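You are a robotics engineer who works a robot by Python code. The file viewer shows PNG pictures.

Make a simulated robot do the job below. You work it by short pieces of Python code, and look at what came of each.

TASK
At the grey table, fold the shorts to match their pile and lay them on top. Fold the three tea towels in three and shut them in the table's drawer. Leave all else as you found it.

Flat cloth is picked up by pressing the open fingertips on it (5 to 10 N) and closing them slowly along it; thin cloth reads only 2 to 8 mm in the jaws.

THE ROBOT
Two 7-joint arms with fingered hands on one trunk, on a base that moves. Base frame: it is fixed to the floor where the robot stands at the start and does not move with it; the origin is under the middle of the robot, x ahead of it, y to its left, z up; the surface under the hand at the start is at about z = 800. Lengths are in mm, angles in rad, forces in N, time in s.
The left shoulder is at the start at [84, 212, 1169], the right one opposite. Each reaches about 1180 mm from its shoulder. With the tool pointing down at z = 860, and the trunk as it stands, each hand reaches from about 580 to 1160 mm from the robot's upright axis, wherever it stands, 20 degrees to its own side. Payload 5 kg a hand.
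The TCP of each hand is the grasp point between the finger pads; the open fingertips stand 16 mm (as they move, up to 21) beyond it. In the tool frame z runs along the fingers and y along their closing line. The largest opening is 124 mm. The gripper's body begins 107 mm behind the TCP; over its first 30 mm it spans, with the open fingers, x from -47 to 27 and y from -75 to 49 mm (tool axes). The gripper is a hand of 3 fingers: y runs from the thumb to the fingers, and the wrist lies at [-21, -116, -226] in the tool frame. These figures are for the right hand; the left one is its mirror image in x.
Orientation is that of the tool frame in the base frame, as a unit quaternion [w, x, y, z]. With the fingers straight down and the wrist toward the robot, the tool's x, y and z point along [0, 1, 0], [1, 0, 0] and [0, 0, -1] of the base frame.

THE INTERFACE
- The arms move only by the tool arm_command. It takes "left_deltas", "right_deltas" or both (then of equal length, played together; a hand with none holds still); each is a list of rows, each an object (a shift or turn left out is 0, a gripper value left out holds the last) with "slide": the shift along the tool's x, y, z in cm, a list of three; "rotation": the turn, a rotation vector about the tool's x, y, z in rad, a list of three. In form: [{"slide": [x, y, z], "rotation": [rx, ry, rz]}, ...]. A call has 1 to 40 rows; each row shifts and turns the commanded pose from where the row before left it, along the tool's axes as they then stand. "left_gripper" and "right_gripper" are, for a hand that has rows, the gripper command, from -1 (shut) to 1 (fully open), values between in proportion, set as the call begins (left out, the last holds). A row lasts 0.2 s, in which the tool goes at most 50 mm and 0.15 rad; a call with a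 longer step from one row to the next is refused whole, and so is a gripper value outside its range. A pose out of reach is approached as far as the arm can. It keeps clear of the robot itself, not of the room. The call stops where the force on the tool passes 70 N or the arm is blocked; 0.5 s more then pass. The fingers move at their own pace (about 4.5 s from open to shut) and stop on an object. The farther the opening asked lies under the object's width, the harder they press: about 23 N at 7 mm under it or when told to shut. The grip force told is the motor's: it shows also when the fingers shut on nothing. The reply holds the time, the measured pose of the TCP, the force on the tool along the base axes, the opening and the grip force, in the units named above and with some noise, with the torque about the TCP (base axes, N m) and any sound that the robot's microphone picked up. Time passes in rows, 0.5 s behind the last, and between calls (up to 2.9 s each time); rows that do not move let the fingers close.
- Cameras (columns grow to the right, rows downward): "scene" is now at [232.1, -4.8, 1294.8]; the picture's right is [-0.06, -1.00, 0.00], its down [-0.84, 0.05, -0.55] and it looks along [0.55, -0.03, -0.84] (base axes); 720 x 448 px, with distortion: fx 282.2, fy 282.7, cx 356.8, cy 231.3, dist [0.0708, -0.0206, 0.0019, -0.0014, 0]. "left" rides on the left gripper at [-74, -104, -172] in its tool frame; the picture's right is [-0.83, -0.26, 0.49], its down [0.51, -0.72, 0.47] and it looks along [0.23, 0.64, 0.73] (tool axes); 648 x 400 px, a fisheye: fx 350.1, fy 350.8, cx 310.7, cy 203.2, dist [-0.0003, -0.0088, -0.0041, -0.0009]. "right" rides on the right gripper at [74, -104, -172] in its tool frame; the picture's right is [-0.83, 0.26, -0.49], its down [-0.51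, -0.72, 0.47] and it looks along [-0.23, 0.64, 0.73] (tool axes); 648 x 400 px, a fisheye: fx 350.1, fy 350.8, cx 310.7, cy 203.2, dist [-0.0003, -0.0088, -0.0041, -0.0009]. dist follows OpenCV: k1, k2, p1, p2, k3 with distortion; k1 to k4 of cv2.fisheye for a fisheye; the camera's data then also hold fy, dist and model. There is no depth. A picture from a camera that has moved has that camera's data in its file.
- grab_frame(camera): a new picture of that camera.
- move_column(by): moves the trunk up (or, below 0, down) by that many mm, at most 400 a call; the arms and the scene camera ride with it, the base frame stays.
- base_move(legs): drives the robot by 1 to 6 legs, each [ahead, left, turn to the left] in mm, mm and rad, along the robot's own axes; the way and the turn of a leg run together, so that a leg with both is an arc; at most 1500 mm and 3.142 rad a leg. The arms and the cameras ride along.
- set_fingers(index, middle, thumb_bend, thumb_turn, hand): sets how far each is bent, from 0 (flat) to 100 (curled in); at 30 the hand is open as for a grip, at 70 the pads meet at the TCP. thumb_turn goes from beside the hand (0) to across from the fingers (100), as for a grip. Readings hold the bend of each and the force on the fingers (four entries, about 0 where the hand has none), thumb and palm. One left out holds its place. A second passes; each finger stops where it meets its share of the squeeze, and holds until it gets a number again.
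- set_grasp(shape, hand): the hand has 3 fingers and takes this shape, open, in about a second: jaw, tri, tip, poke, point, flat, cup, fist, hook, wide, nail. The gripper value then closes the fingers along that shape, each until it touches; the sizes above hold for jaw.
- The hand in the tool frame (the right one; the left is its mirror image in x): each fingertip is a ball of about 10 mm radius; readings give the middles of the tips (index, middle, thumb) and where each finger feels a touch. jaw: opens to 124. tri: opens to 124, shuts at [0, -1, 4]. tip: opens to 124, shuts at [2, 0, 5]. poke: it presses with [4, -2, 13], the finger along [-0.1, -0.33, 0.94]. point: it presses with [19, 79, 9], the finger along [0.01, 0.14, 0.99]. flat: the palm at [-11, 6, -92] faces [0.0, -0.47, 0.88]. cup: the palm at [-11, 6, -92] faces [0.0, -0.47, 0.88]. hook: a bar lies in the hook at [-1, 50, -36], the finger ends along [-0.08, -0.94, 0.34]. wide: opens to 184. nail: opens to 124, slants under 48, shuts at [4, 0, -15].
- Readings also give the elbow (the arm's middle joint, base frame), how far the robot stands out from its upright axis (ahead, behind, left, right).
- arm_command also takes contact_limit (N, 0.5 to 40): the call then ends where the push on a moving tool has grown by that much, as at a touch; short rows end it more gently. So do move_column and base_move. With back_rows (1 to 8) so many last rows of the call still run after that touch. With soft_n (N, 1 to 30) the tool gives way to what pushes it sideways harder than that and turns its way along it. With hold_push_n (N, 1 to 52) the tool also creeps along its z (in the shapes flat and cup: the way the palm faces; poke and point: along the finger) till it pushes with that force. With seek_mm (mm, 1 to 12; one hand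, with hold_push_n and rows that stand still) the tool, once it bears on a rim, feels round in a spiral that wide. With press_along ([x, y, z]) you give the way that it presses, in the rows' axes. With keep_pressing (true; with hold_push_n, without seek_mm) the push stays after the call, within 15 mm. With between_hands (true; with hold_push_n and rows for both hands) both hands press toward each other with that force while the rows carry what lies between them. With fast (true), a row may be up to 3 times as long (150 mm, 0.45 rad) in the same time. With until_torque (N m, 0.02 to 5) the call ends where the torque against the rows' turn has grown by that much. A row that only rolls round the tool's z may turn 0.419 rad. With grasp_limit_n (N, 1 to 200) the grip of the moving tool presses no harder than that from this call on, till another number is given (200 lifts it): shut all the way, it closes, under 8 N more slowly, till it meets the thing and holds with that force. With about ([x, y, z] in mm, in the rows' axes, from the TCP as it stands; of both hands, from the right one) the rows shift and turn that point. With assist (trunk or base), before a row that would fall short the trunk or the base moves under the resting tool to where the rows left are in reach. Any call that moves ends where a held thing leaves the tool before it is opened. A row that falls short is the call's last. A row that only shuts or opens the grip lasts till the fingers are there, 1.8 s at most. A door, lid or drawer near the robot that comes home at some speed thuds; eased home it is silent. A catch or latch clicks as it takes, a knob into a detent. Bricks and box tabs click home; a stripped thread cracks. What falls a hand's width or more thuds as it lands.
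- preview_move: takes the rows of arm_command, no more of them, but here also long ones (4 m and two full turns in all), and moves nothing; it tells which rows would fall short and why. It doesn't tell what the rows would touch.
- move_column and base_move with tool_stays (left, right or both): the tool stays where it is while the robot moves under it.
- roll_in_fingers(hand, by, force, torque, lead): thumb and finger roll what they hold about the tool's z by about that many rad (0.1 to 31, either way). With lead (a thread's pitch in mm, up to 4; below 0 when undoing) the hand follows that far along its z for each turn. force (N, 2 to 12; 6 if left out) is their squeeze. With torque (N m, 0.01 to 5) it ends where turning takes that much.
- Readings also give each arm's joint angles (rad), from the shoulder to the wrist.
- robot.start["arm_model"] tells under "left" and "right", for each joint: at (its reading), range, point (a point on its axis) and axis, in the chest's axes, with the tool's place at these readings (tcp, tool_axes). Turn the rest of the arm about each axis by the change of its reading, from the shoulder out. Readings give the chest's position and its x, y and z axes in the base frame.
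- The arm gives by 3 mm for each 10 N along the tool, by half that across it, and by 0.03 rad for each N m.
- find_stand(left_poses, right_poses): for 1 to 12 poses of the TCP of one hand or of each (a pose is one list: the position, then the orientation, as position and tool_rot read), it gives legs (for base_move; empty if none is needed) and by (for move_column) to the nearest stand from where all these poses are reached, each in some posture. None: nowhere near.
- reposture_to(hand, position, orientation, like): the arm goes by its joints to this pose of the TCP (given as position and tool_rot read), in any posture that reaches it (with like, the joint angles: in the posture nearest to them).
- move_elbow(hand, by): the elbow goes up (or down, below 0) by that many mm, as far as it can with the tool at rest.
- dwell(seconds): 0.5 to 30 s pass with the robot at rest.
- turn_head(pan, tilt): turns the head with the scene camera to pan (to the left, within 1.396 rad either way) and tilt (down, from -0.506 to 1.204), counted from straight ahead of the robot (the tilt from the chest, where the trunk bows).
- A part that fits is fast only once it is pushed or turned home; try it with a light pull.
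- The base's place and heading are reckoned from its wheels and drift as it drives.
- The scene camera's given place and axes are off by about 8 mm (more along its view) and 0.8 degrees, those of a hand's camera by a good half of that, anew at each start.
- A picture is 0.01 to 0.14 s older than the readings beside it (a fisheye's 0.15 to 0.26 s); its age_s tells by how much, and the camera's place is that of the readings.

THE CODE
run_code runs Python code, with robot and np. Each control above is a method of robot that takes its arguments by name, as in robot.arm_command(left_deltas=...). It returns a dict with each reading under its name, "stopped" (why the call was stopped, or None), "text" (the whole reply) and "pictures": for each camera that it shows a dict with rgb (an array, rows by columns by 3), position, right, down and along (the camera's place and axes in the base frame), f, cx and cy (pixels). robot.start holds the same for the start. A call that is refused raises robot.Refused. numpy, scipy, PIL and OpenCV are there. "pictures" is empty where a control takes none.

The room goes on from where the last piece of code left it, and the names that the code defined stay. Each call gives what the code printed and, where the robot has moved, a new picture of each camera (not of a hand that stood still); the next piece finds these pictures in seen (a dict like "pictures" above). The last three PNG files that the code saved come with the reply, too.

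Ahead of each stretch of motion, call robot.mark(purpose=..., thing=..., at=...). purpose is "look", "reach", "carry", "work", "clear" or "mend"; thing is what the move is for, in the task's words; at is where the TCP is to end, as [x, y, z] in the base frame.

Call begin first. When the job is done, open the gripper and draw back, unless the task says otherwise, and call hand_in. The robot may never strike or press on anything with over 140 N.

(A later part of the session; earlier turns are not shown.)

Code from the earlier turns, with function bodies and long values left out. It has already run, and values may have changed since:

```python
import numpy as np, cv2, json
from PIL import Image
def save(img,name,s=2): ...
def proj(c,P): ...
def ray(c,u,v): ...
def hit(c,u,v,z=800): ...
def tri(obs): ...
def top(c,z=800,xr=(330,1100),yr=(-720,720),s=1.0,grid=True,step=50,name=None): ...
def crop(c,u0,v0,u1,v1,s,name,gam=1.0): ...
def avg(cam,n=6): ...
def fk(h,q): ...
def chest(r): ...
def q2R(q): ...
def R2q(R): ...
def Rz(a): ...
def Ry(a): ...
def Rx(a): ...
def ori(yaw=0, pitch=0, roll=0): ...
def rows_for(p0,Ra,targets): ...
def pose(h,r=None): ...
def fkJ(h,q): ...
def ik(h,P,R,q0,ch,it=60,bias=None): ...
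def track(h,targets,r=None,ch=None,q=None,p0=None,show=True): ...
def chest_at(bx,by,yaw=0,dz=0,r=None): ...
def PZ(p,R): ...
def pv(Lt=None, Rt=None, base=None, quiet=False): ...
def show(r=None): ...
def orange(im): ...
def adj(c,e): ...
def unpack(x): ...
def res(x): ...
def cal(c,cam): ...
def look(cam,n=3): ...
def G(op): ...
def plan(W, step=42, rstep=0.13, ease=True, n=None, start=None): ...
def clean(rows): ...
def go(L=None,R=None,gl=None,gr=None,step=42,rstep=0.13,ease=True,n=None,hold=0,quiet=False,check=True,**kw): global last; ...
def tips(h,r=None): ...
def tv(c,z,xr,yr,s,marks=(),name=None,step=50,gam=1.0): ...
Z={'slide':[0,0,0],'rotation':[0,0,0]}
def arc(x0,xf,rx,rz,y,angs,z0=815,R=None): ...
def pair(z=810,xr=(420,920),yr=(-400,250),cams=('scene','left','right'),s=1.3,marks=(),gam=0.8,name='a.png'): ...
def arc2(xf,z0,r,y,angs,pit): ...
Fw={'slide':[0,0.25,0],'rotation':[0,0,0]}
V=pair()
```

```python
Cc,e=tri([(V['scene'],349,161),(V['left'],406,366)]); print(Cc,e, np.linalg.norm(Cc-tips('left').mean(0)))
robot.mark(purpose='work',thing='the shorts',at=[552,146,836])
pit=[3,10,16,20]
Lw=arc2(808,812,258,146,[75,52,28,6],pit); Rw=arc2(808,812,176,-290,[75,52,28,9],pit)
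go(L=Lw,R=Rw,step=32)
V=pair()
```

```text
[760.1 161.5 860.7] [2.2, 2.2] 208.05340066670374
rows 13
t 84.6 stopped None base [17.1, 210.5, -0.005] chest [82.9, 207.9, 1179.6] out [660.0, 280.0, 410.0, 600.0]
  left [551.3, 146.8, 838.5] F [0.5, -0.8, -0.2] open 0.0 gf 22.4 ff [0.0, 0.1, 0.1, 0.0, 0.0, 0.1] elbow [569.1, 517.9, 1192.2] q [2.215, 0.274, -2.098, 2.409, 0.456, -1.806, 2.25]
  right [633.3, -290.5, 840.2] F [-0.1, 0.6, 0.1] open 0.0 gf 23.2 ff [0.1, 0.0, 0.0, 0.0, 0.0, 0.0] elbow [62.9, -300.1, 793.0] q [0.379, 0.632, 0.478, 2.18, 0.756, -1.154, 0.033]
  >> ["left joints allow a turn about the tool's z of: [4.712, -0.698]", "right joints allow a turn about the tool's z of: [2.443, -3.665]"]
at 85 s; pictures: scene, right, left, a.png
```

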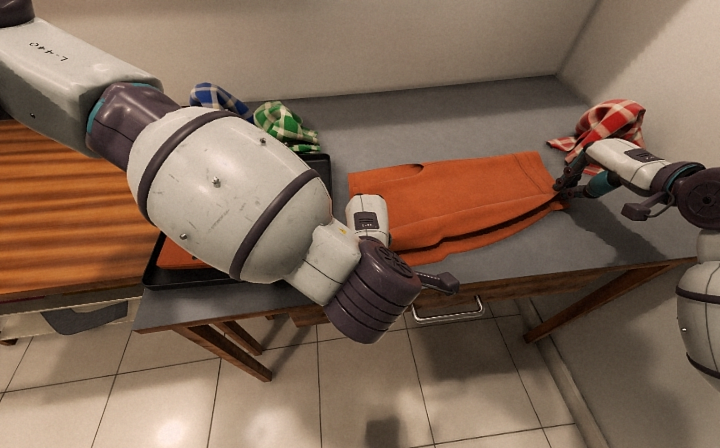

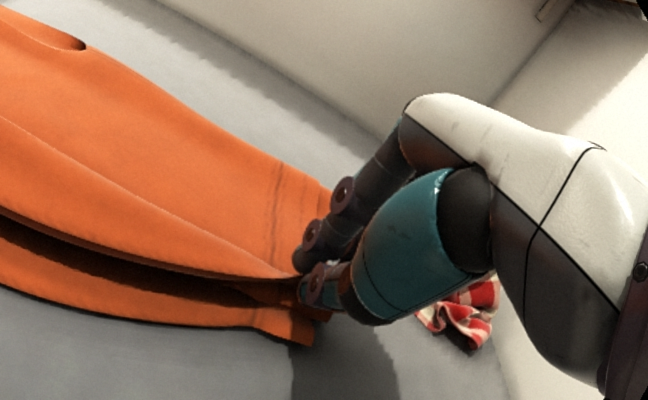

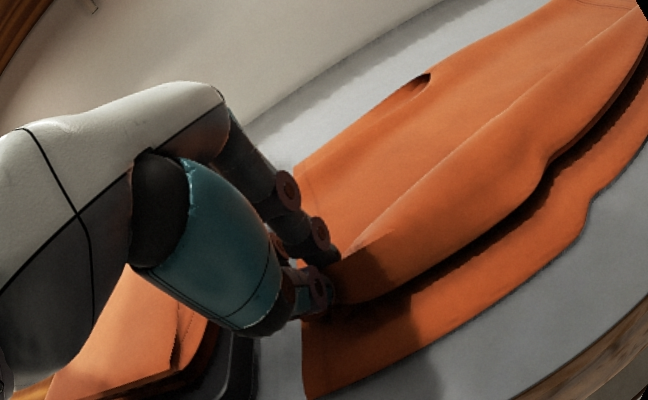

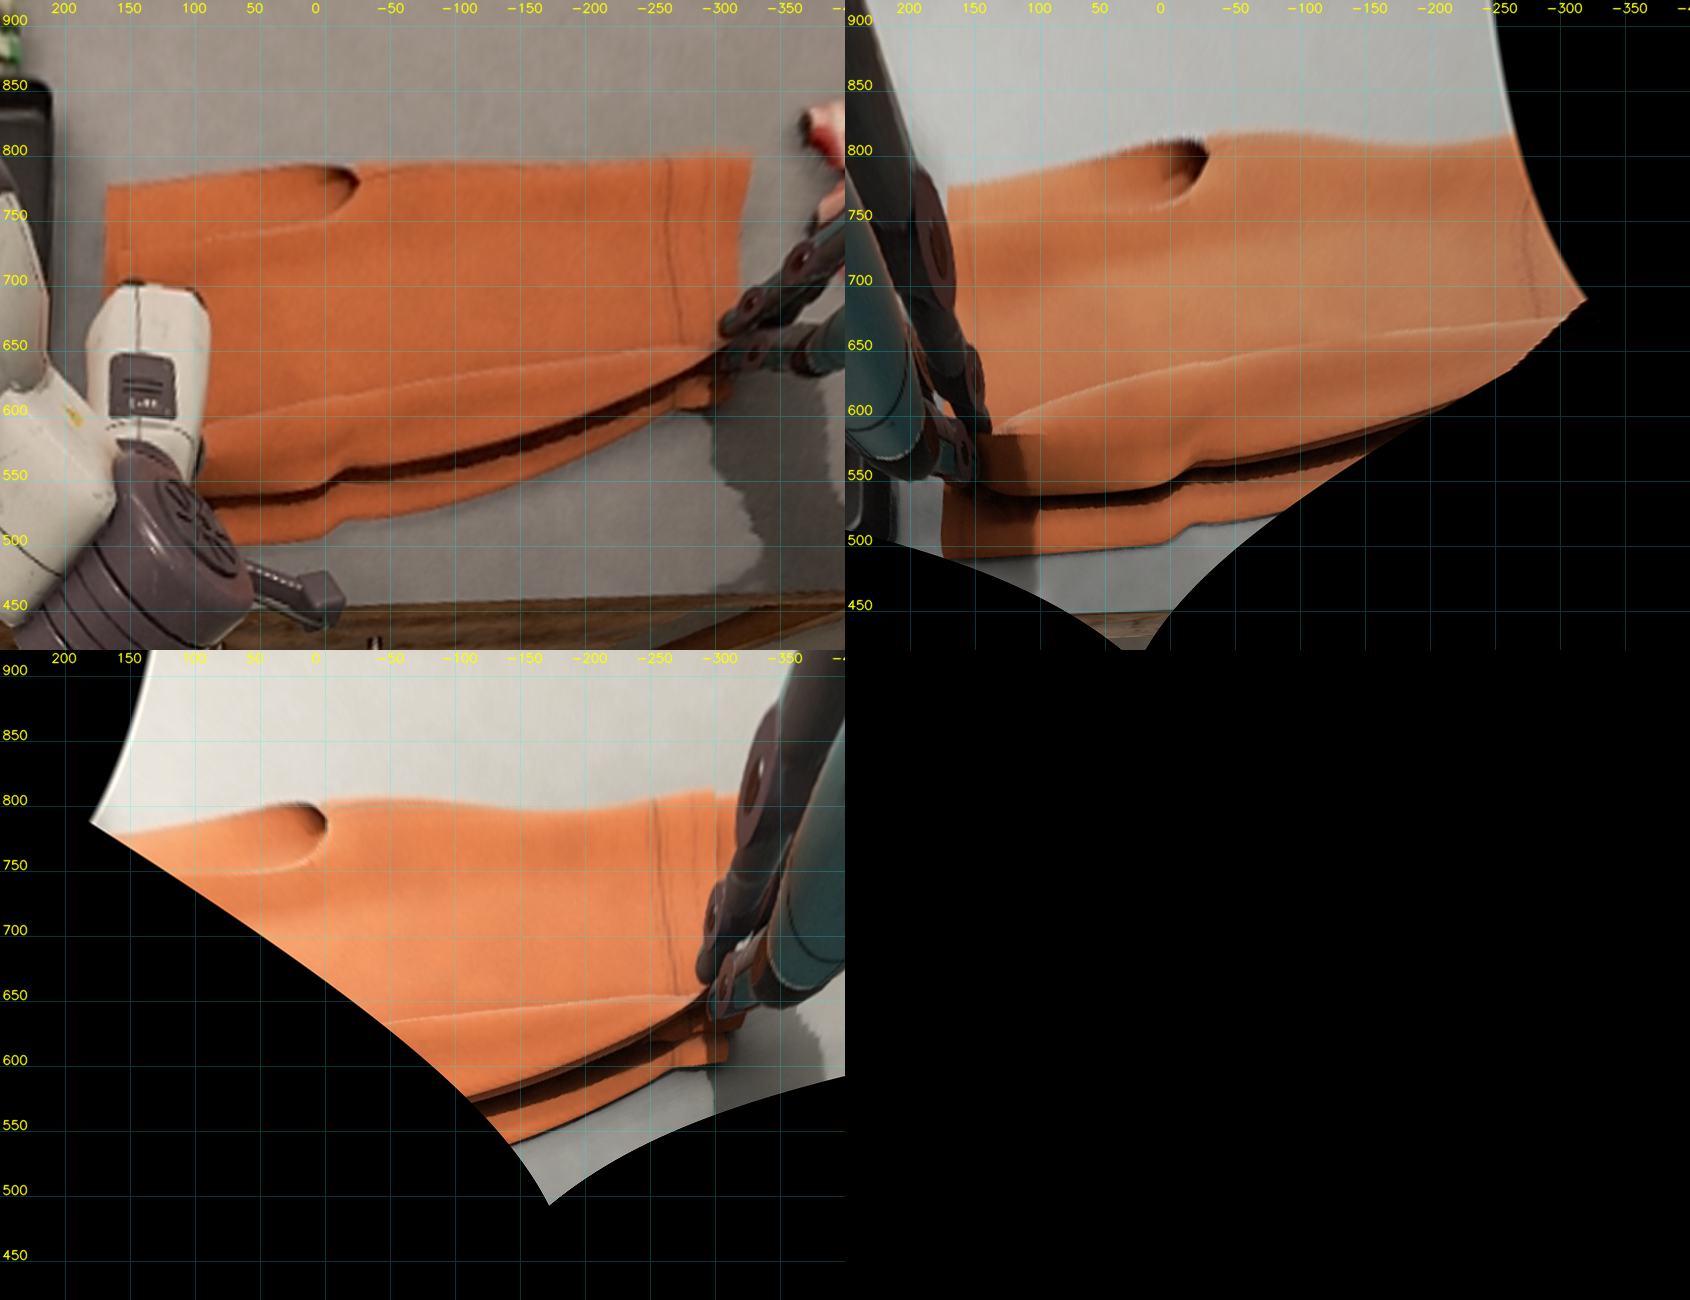

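```python
robot.mark(purpose='clear',thing='the shorts',at=[700,180,930])
go(L=[([552,146,832],ori(0,18))],R=[([631,-290,834],ori(0,18))],gl=G(34),gr=G(34),n=2,ease=False,hold=3,quiet=True)
go(L=[([560,146,885],ori(0,10)),([760,140,930],ori())],R=[([633,-288,885],ori(0,10)),([660,-230,920],ori())],gl=G(50),gr=G(50),quiet=True)
robot.mark(purpose='reach',thing='the shorts',at=[660,140,930])
last=robot.base_move(legs=[[-100,0,0]]); show()
V=pair()
```

```text
t 89.8 stopped None base [-86.0, 205.4, 0.003] chest [-15.9, 208.4, 1179.1] out [830.0, 280.0, 460.0, 680.0]
  left [661.0, 142.3, 929.6] F [0.2, 0.1, -0.1] open 48.0 gf 0.0 ff [0.1, 0.1, 0.0, 0.0, 0.1, 0.1] elbow [443.0, 584.1, 1252.8] q [2.337, 0.422, -1.843, 1.88, 1.031, -1.293, 1.593]
  right [561.8, -228.4, 919.9] F [0.3, 0.1, -0.3] open 46.5 gf 0.0 ff [0.0, 0.1, 0.0, 0.0, 0.1, 0.0] elbow [108.0, -374.9, 884.9] q [0.805, 0.878, 0.133, 2.131, 0.862, -1.632, 0.339]
at 90 s; pictures: scene, right, left, a.png
```

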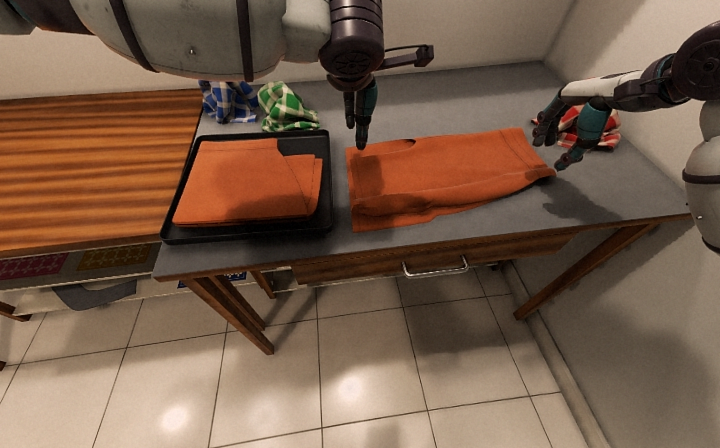

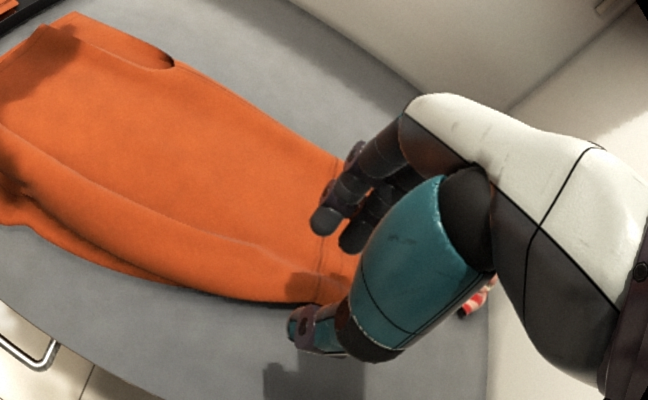

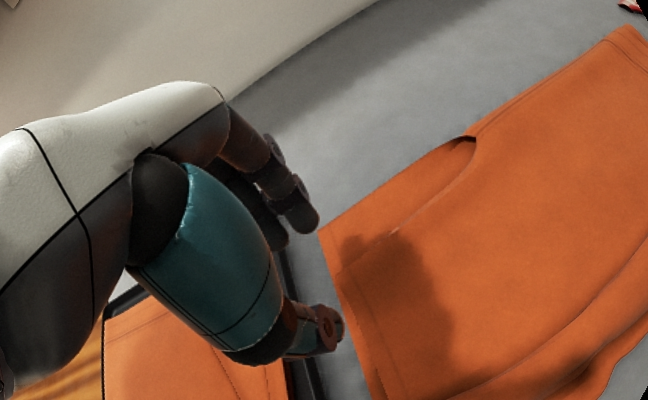

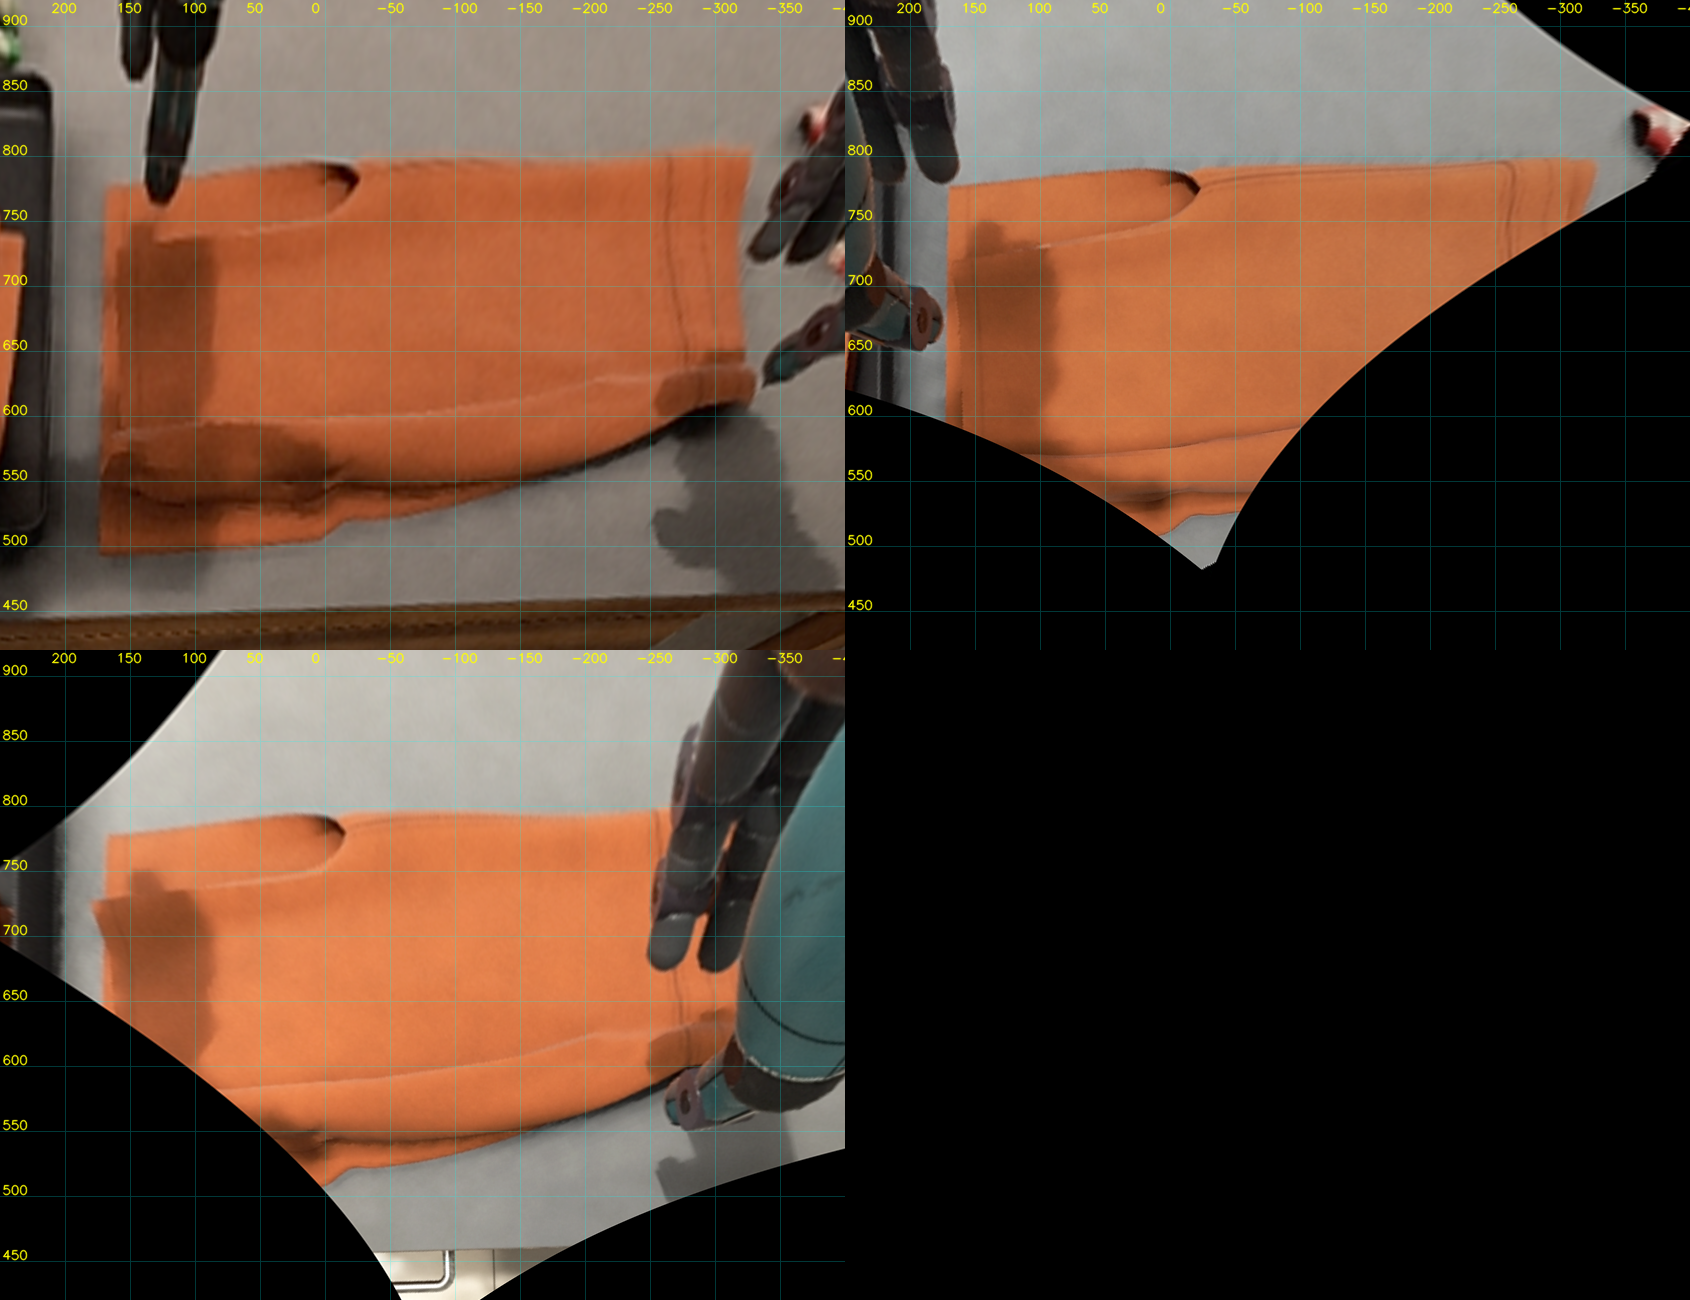

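```python
robot.mark(purpose='reach',thing='the shorts',at=[772,-40,845])
go(L=[([760,10,900],ori(0,-2)),([772,-40,850],ori(0,-3))],R=[([548,-90,895],ori(0,3)),([544,-38,858],ori(0,4))],gl=G(48),gr=G(48),step=32)
V={c:look(c) for c in ('scene','left','right')}
a=tv(V['left'],808,(680,860),(-160,60),3.5,tips('left'),gam=0.7); b=tv(V['right'],806,(470,650),(-140,80),3.5,tips('right'),gam=0.7)
Image.fromarray(np.hstack([a,b])).save('a.png')
```

```text
rows 10
t 92.3 stopped None base [-86.2, 205.4, 0.003] chest [-16.9, 208.5, 1179.0] out [940.0, 280.0, 280.0, 600.0]
  left [771.6, -39.4, 850.6] F [0.0, 0.0, 0.0] open 47.8 gf 0.1 ff [0.1, 0.0, 0.0, 0.0, 0.1, 0.0] elbow [477.1, 372.0, 1170.3] q [2.149, -0.028, -1.806, 1.187, 1.08, -1.194, 1.382]
  right [542.4, -37.8, 858.8] F [0.0, 0.2, -0.4] open 47.0 gf 0.0 ff [0.0, 0.0, 0.1, 0.0, 0.0, 0.0] elbow [143.1, -300.1, 820.1] q [0.855, 0.686, -0.241, 2.342, 0.489, -1.686, 0.613]
  >> ["left joints allow a turn about the tool's z of: [1.92, -1.047]", "right joints allow a turn about the tool's z of: [0.524, -2.443]"]
at 92 s; pictures: scene, right, left, a.png
```

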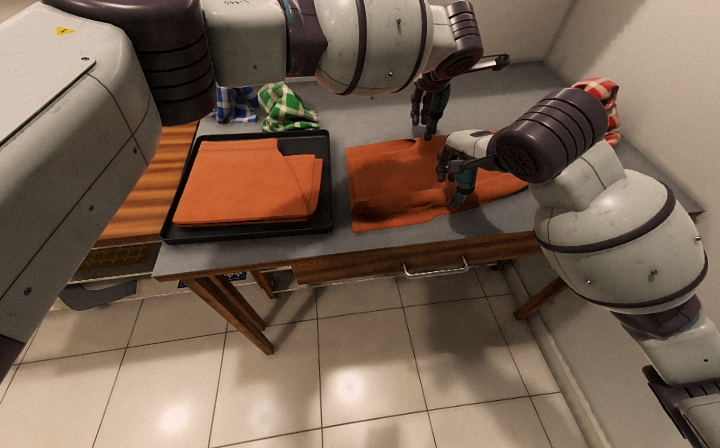

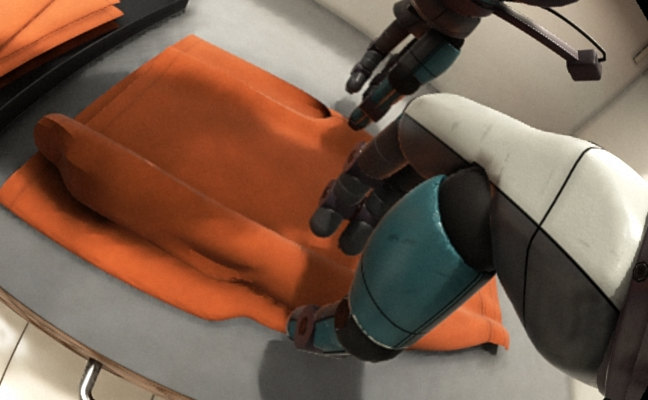

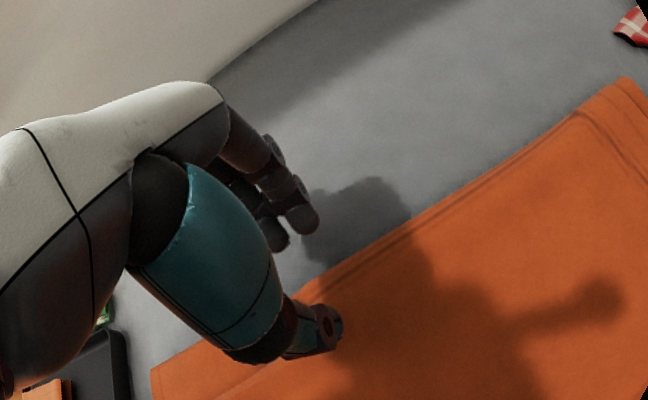

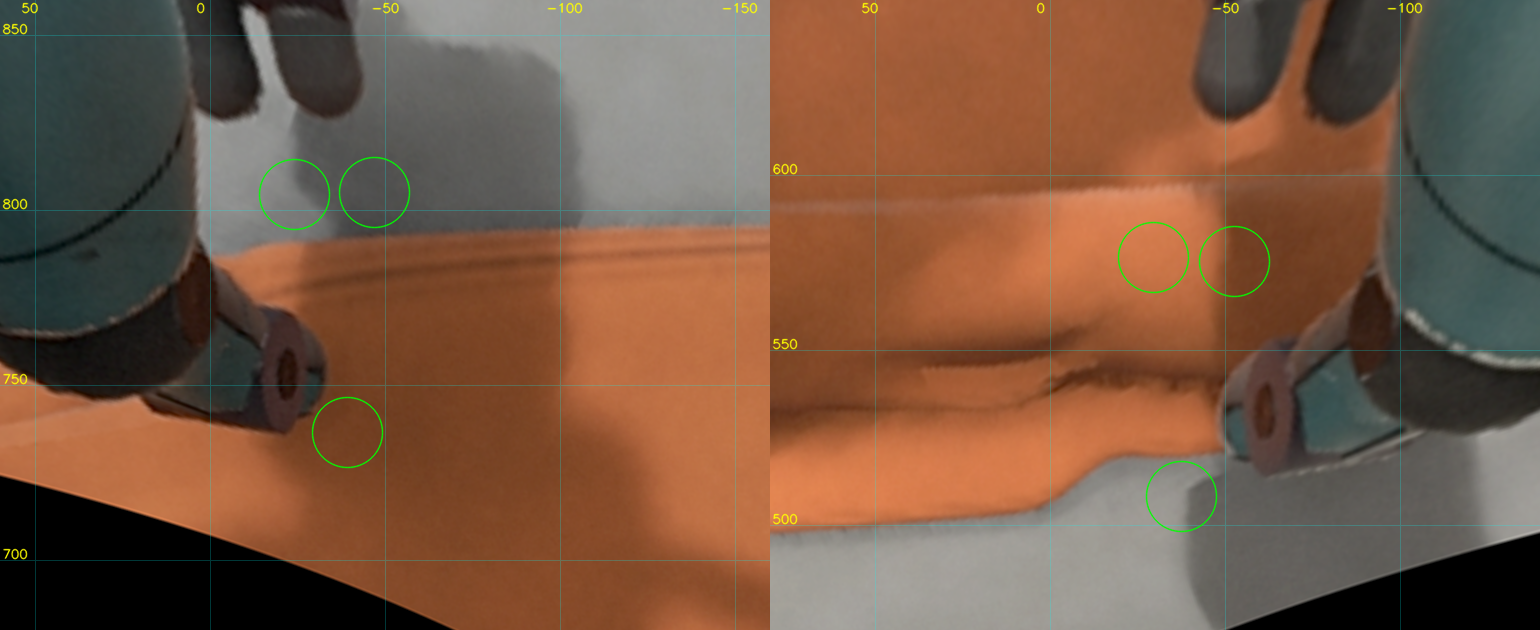

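```python
robot.mark(purpose='reach',thing='the shorts',at=[790,-41,816])
go(L=[([768,-41,819],ori(0,-3))],step=14,quiet=True)
last=robot.arm_command(left_deltas=[Z]*6,hold_push_n=7); show(); print(tips('left'))
last=robot.arm_command(left_deltas=[Fw]*8+[Z]*3,left_gripper=-1,hold_push_n=7); show(); print(tips('left'))
V={c:look(c) for c in ('scene','left','right')}
crop(V['right'],0,0,420,400,3,'b.png',0.75)
```

```text
t 95.2 stopped None base [-86.2, 205.4, 0.003] chest [-17.8, 208.6, 1179.2] out [940.0, 280.0, 280.0, 600.0]
  left [767.2, -41.8, 814.4] F [1.2, 0.2, 7.5] open 48.5 gf 0.1 ff [5.9, 0.0, 0.0, 0.0, 0.0, 0.1] elbow [476.1, 372.1, 1131.8] q [2.066, -0.026, -1.766, 1.176, 0.99, -1.201, 1.388]
  right [541.9, -37.9, 859.1] F [-0.1, 0.0, -0.3] open 47.0 gf 0.1 ff [0.0, 0.1, 0.1, 0.0, 0.0, 0.1] elbow [143.1, -300.1, 820.1] q [0.855, 0.688, -0.239, 2.34, 0.49, -1.684, 0.613]
  >> ["left joints allow a turn about the tool's z of: [1.92, -1.047]"]
[[800.7 -49.4 808.2]
 [800.  -26.5 808.1]
 [732.1 -41.8 812.1]]
t 98.0 stopped None base [-86.2, 205.4, 0.003] chest [-18.2, 208.6, 1179.3] out [930.0, 280.0, 280.0, 600.0]
  left [785.1, -42.5, 814.4] F [-2.1, 0.4, 6.6] open 1.0 gf 22.7 ff [0.0, 0.0, 0.0, 0.0, 0.0, 0.1] elbow [474.1, 360.9, 1128.1] q [2.056, -0.051, -1.751, 1.098, 1.009, -1.183, 1.323]
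  right [541.6, -37.9, 859.5] F [-0.1, 0.0, -0.2] open 47.0 gf 0.0 ff [0.1, 0.0, 0.1, 0.0, 0.0, 0.0] elbow [143.1, -300.1, 820.1] q [0.855, 0.688, -0.239, 2.34, 0.49, -1.686, 0.613]
  >> ["left joints allow a turn about the tool's z of: [1.745, -0.873]"]
[[785.5 -49.9 810.3]
 [785.7 -26.7 809.5]
 [764.2 -43.7 812.7]]
at 98 s; pictures: scene, left, b.png
```

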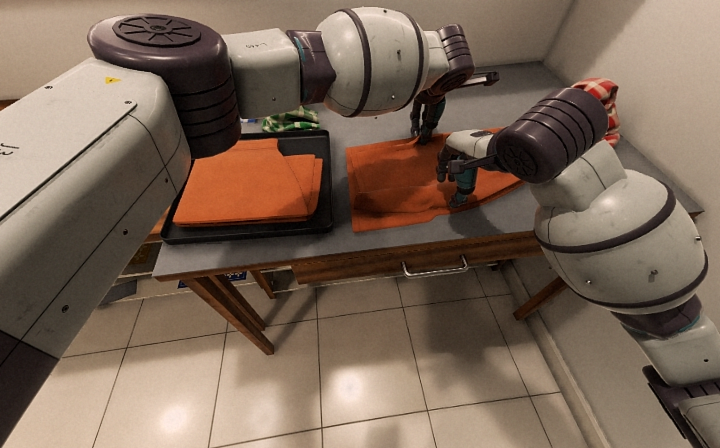

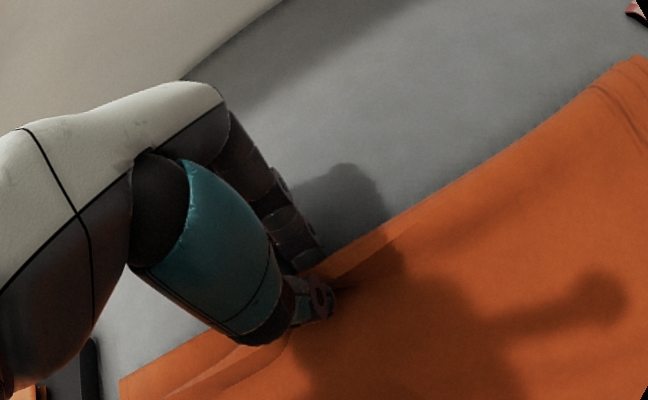

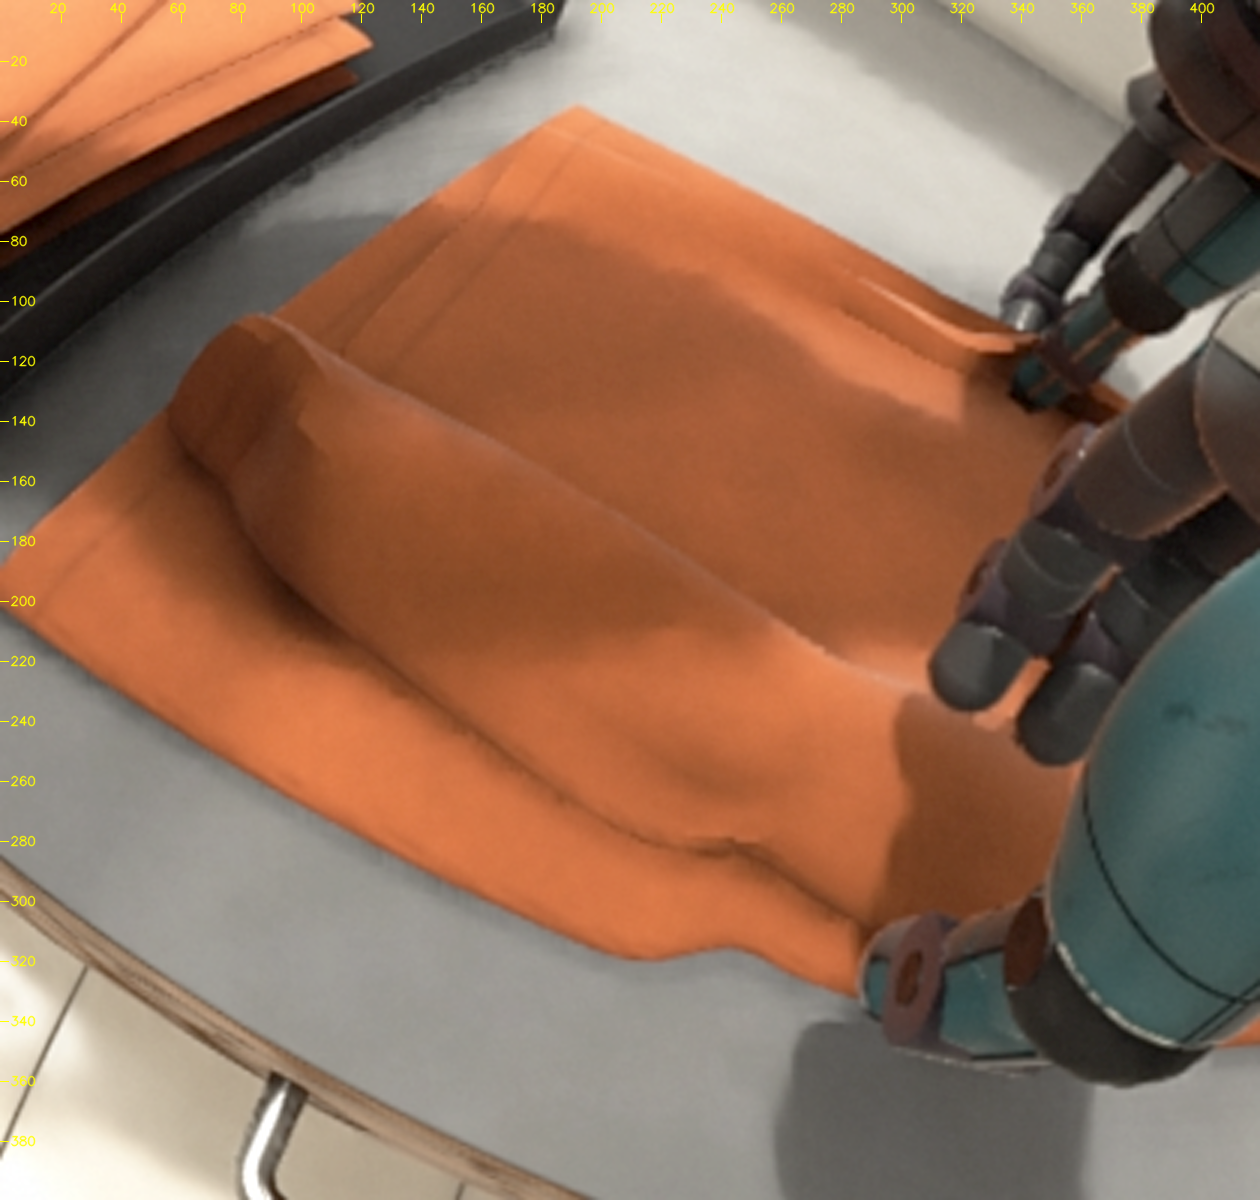

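```python
robot.mark(purpose='reach',thing='the shorts',at=[572,-39,816])
go(R=[([545,-39,821],ori(0,4))],step=14,quiet=True)
last=robot.arm_command(right_deltas=[Z]*6,hold_push_n=7); show(); print(tips('right'))
F3={'slide':[0,0.32,0],'rotation':[0,0,0]}
last=robot.arm_command(right_deltas=[F3]*9+[Z]*2,right_gripper=-1,hold_push_n=7); show(); print(tips('right'))
V={c:look(c) for c in ('scene','left','right')}
crop(V['right'],0,60,420,400,3.3,'b.png',0.75)
```

```text
t 101.6 stopped None base [-86.2, 205.4, 0.003] chest [-18.6, 208.7, 1179.2] out [930.0, 280.0, 280.0, 600.0]
  left [785.4, -42.1, 815.0] F [-1.1, 0.6, 7.8] open 0.0 gf 22.9 ff [0.1, 0.0, 0.0, 0.0, 0.0, 0.0] elbow [474.1, 360.9, 1128.1] q [2.056, -0.049, -1.751, 1.098, 1.007, -1.182, 1.325]
  right [545.7, -38.4, 815.6] F [-0.5, 0.3, 6.4] open 49.5 gf 0.1 ff [0.0, 0.1, 0.0, 0.0, 5.8, 0.0] elbow [117.2, -297.8, 808.1] q [0.778, 0.682, -0.257, 2.304, 0.429, -1.583, 0.602]
  >> ["right joints allow a turn about the tool's z of: [0.698, -2.443]"]
[[578.3 -30.9 813.4]
 [579.8 -52.6 813.8]
 [511.  -38.4 810.5]]
t 104.3 stopped None base [-86.2, 205.4, 0.003] chest [-18.8, 209.0, 1179.2] out [930.0, 280.0, 280.0, 590.0]
  left [785.3, -41.8, 815.0] F [-0.9, -0.1, 7.1] open 0.0 gf 23.3 ff [0.1, 0.0, 0.0, 0.1, 0.1, 0.0] elbow [474.1, 360.9, 1128.1] q [2.056, -0.049, -1.751, 1.098, 1.007, -1.182, 1.325]
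  right [574.5, -38.2, 816.4] F [-1.2, 1.4, 8.1] open 0.0 gf 23.3 ff [0.0, 0.0, 0.0, 0.0, 0.1, 0.0] elbow [138.0, -289.2, 809.0] q [0.834, 0.661, -0.278, 2.238, 0.428, -1.569, 0.579]
  >> ["right joints allow a turn about the tool's z of: [0.698, -2.094]"]
[[578.4 -32.1 811.7]
 [577.  -53.3 812.7]
 [558.  -40.4 812.3]]
at 105 s; pictures: scene, right, b.png
```

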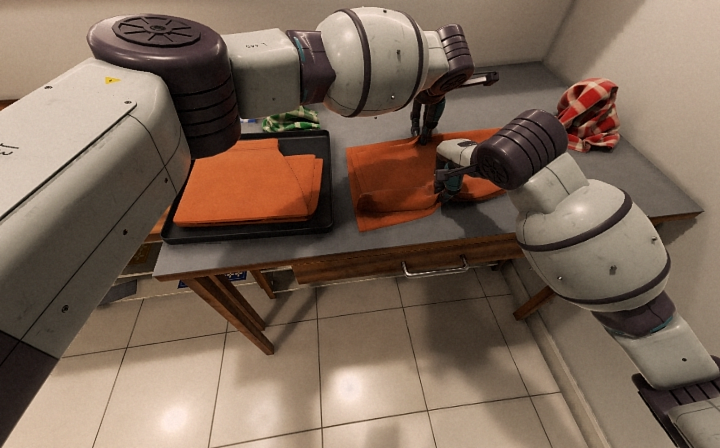

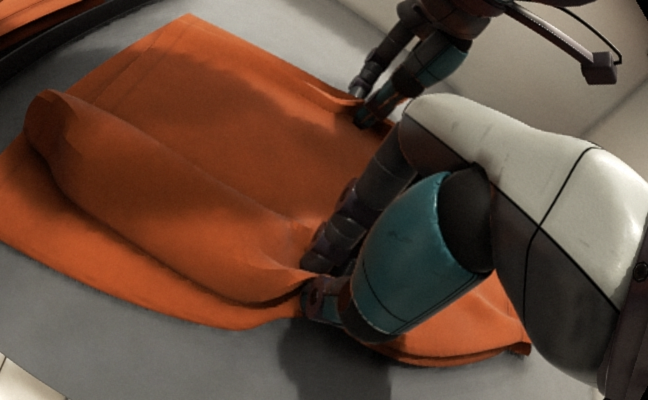

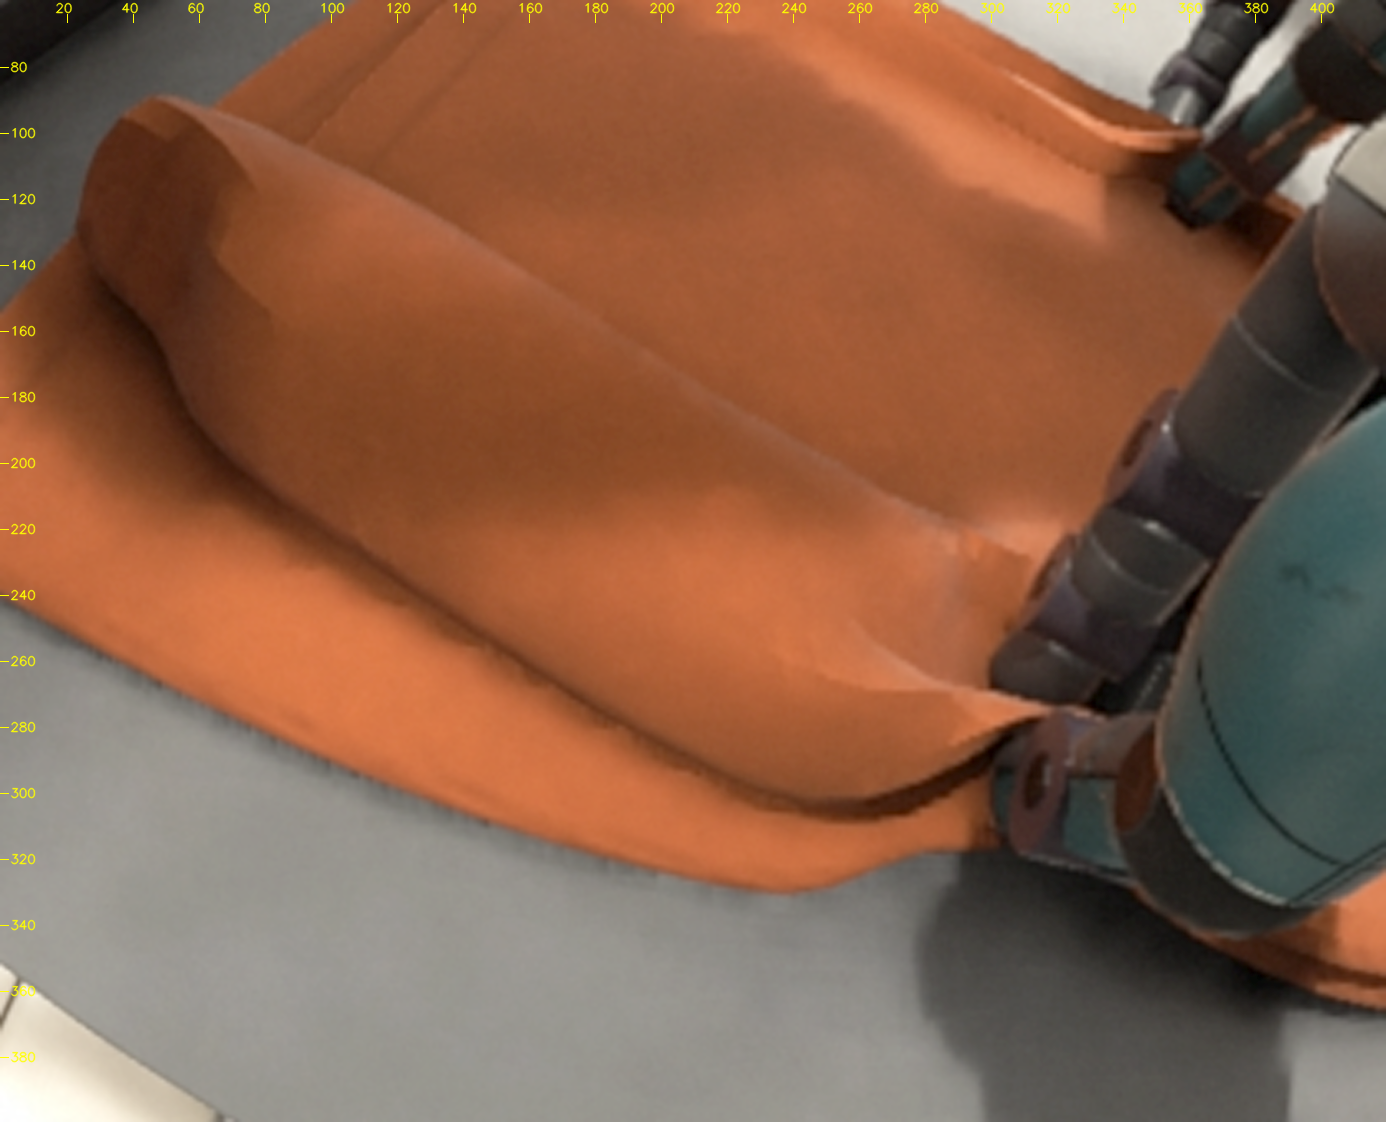

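```python
robot.mark(purpose='work',thing='the shorts',at=[568,-39,880])
go(L=[([785,-41,880],ori())],R=[([568,-39,880],ori())],step=20)
V={c:look(c) for c in ('scene','left','right')}
crop(V['scene'],320,90,600,260,5,'b.png',0.7)
```

```text
rows 5
t 106.7 stopped None base [-86.2, 205.4, 0.003] chest [-16.8, 208.1, 1179.1] out [930.0, 280.0, 280.0, 590.0]
  left [785.9, -41.3, 875.0] F [-1.1, -0.1, -1.2] open 0.0 gf 22.8 ff [0.1, 0.0, 0.1, 0.1, 0.0, 0.0] elbow [476.0, 377.1, 1127.9] q [2.046, -0.014, -1.599, 1.18, 0.887, -1.304, 1.3]
  right [569.0, -39.1, 876.0] F [0.8, -0.1, -0.8] open 0.0 gf 22.8 ff [0.0, 0.0, 0.0, 0.0, 0.0, 0.0] elbow [186.9, -287.0, 829.9] q [0.972, 0.654, -0.257, 2.25, 0.559, -1.768, 0.588]
  >> ["left joints allow a turn about the tool's z of: [1.92, -1.047]", "right joints allow a turn about the tool's z of: [0.524, -1.745]"]
at 107 s; pictures: scene, right, left, b.png
```

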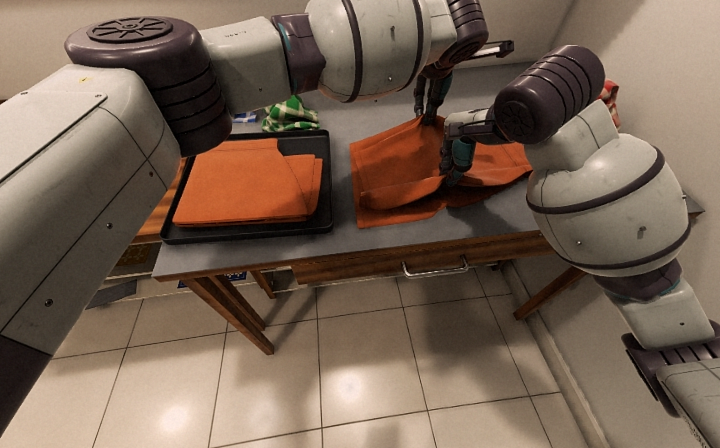

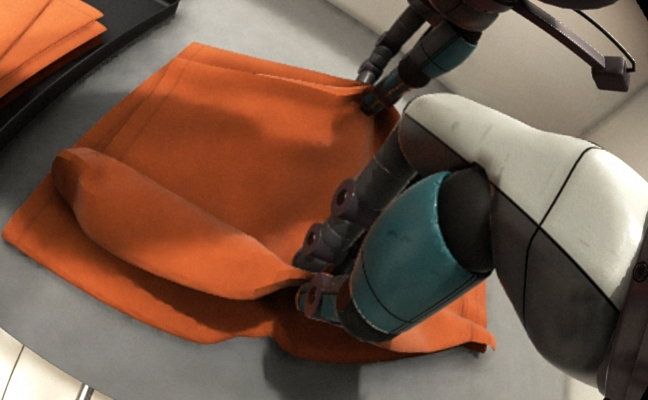

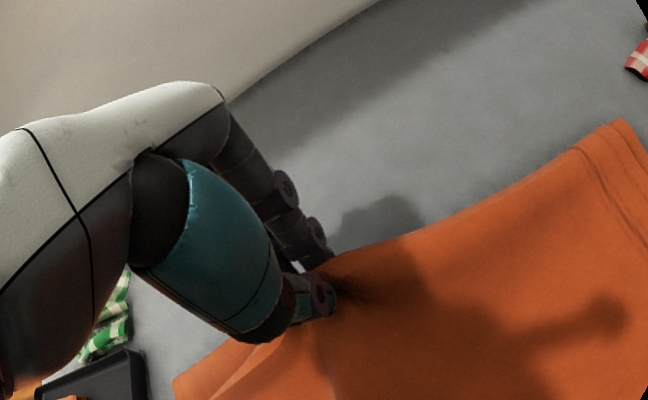

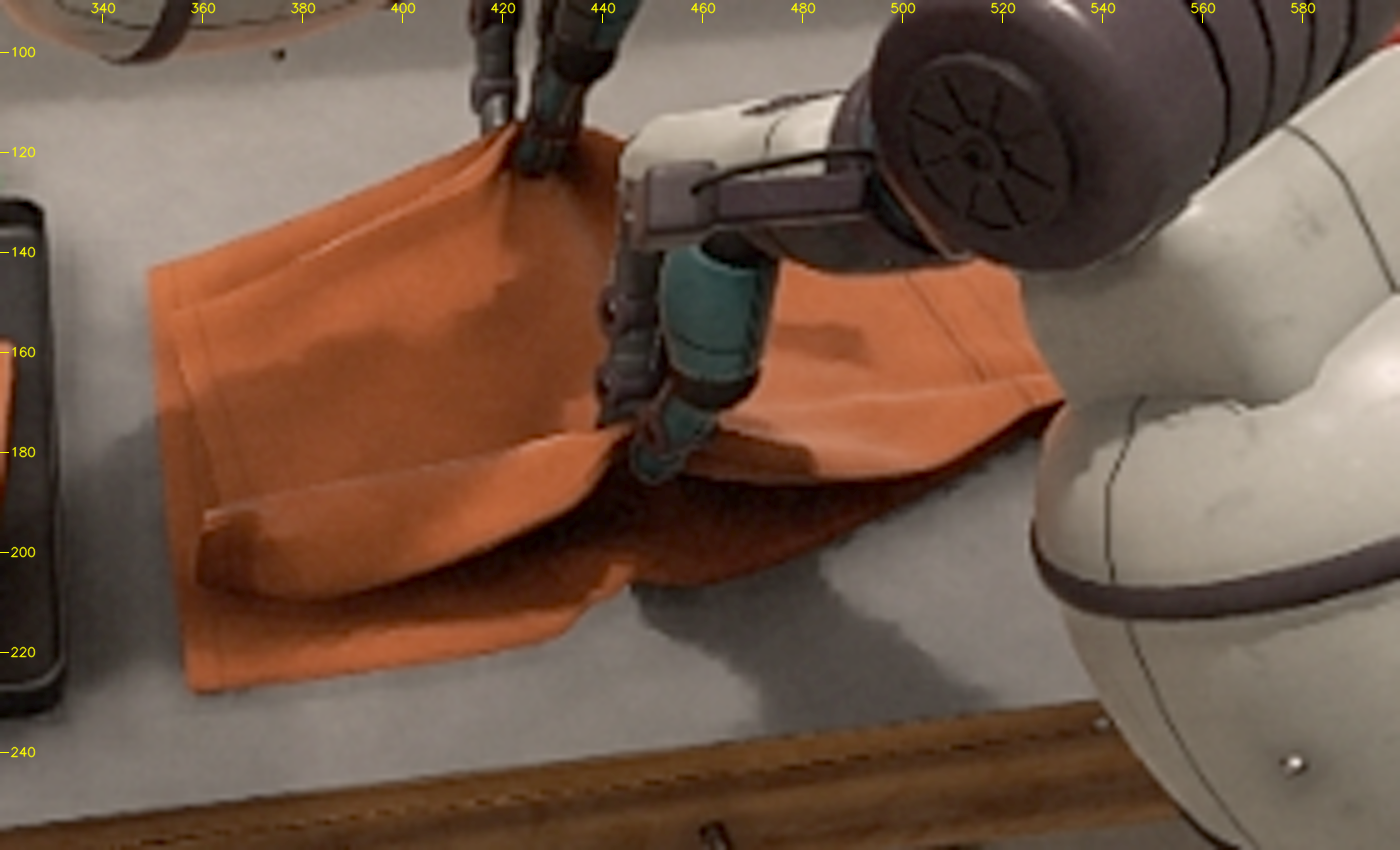

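```python
robot.mark(purpose='mend',thing='the shorts',at=[552,-39,816])
go(L=[([787,-41,818],ori(0,-2))],R=[([568,-39,820],ori(0,3))],step=22,quiet=True)
B3={'slide':[0,-0.28,0],'rotation':[0,0,0]}
last=robot.arm_command(right_deltas=[Z]*2+[B3]*8,right_gripper=G(48),hold_push_n=3); show(); print(tips('right'))
go(R=[([546,-39,838],ori(0,2))],gr=G(62),step=12,hold=1)
V={c:look(c) for c in ('scene','left','right')}
crop(V['right'],0,60,420,400,3.3,'b.png',0.75)
a=tv(V['scene'],806,(470,670),(-160,80),3.3,tips('right'),gam=0.7); b=tv(V['right'],806,(470,670),(-160,80),3.3,tips('right'),gam=0.7)
Image.fromarray(np.hstack([a,b])).save('a.png')
```

```text
t 111.6 stopped None base [-86.2, 205.4, 0.003] chest [-17.2, 208.3, 1179.1] out [930.0, 280.0, 280.0, 600.0]
  left [787.6, -40.6, 819.1] F [0.0, 0.1, 1.0] open 0.0 gf 23.4 ff [0.0, 0.0, 0.1, 0.1, 0.0, 0.1] elbow [472.0, 368.9, 1099.1] q [1.986, -0.031, -1.627, 1.119, 0.876, -1.25, 1.285]
  right [547.3, -38.4, 815.2] F [2.0, 0.1, 4.2] open 45.8 gf 0.0 ff [0.0, 0.1, 0.0, 0.1, 2.7, 0.0] elbow [120.1, -295.9, 808.1] q [0.789, 0.675, -0.253, 2.295, 0.442, -1.599, 0.599]
  >> ["right joints allow a turn about the tool's z of: [0.698, -2.443]"]
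[[580.1 -30.5 812. ]
 [581.2 -53.1 811.6]
 [513.2 -38.6 809.2]]
rows 3
t 112.3 stopped None base [-86.3, 205.4, 0.003] chest [-17.1, 208.3, 1179.0] out [930.0, 280.0, 280.0, 600.0]
  left [787.7, -40.6, 819.2] F [0.0, 0.1, 0.8] open 0.0 gf 23.2 ff [0.0, 0.1, 0.0, 0.0, 0.0, 0.1] elbow [472.0, 368.9, 1099.1] q [1.986, -0.031, -1.627, 1.119, 0.876, -1.25, 1.285]
  right [544.9, -39.5, 835.9] F [0.0, 0.1, -0.3] open 61.5 gf 0.2 ff [0.1, 0.0, 0.0, 0.0, 0.0, 0.0] elbow [135.9, -298.2, 814.9] q [0.833, 0.681, -0.248, 2.307, 0.483, -1.658, 0.593]
  >> ["right joints allow a turn about the tool's z of: [0.524, -2.443]"]
at 112 s; pictures: scene, right, left, b.png, a.png
```

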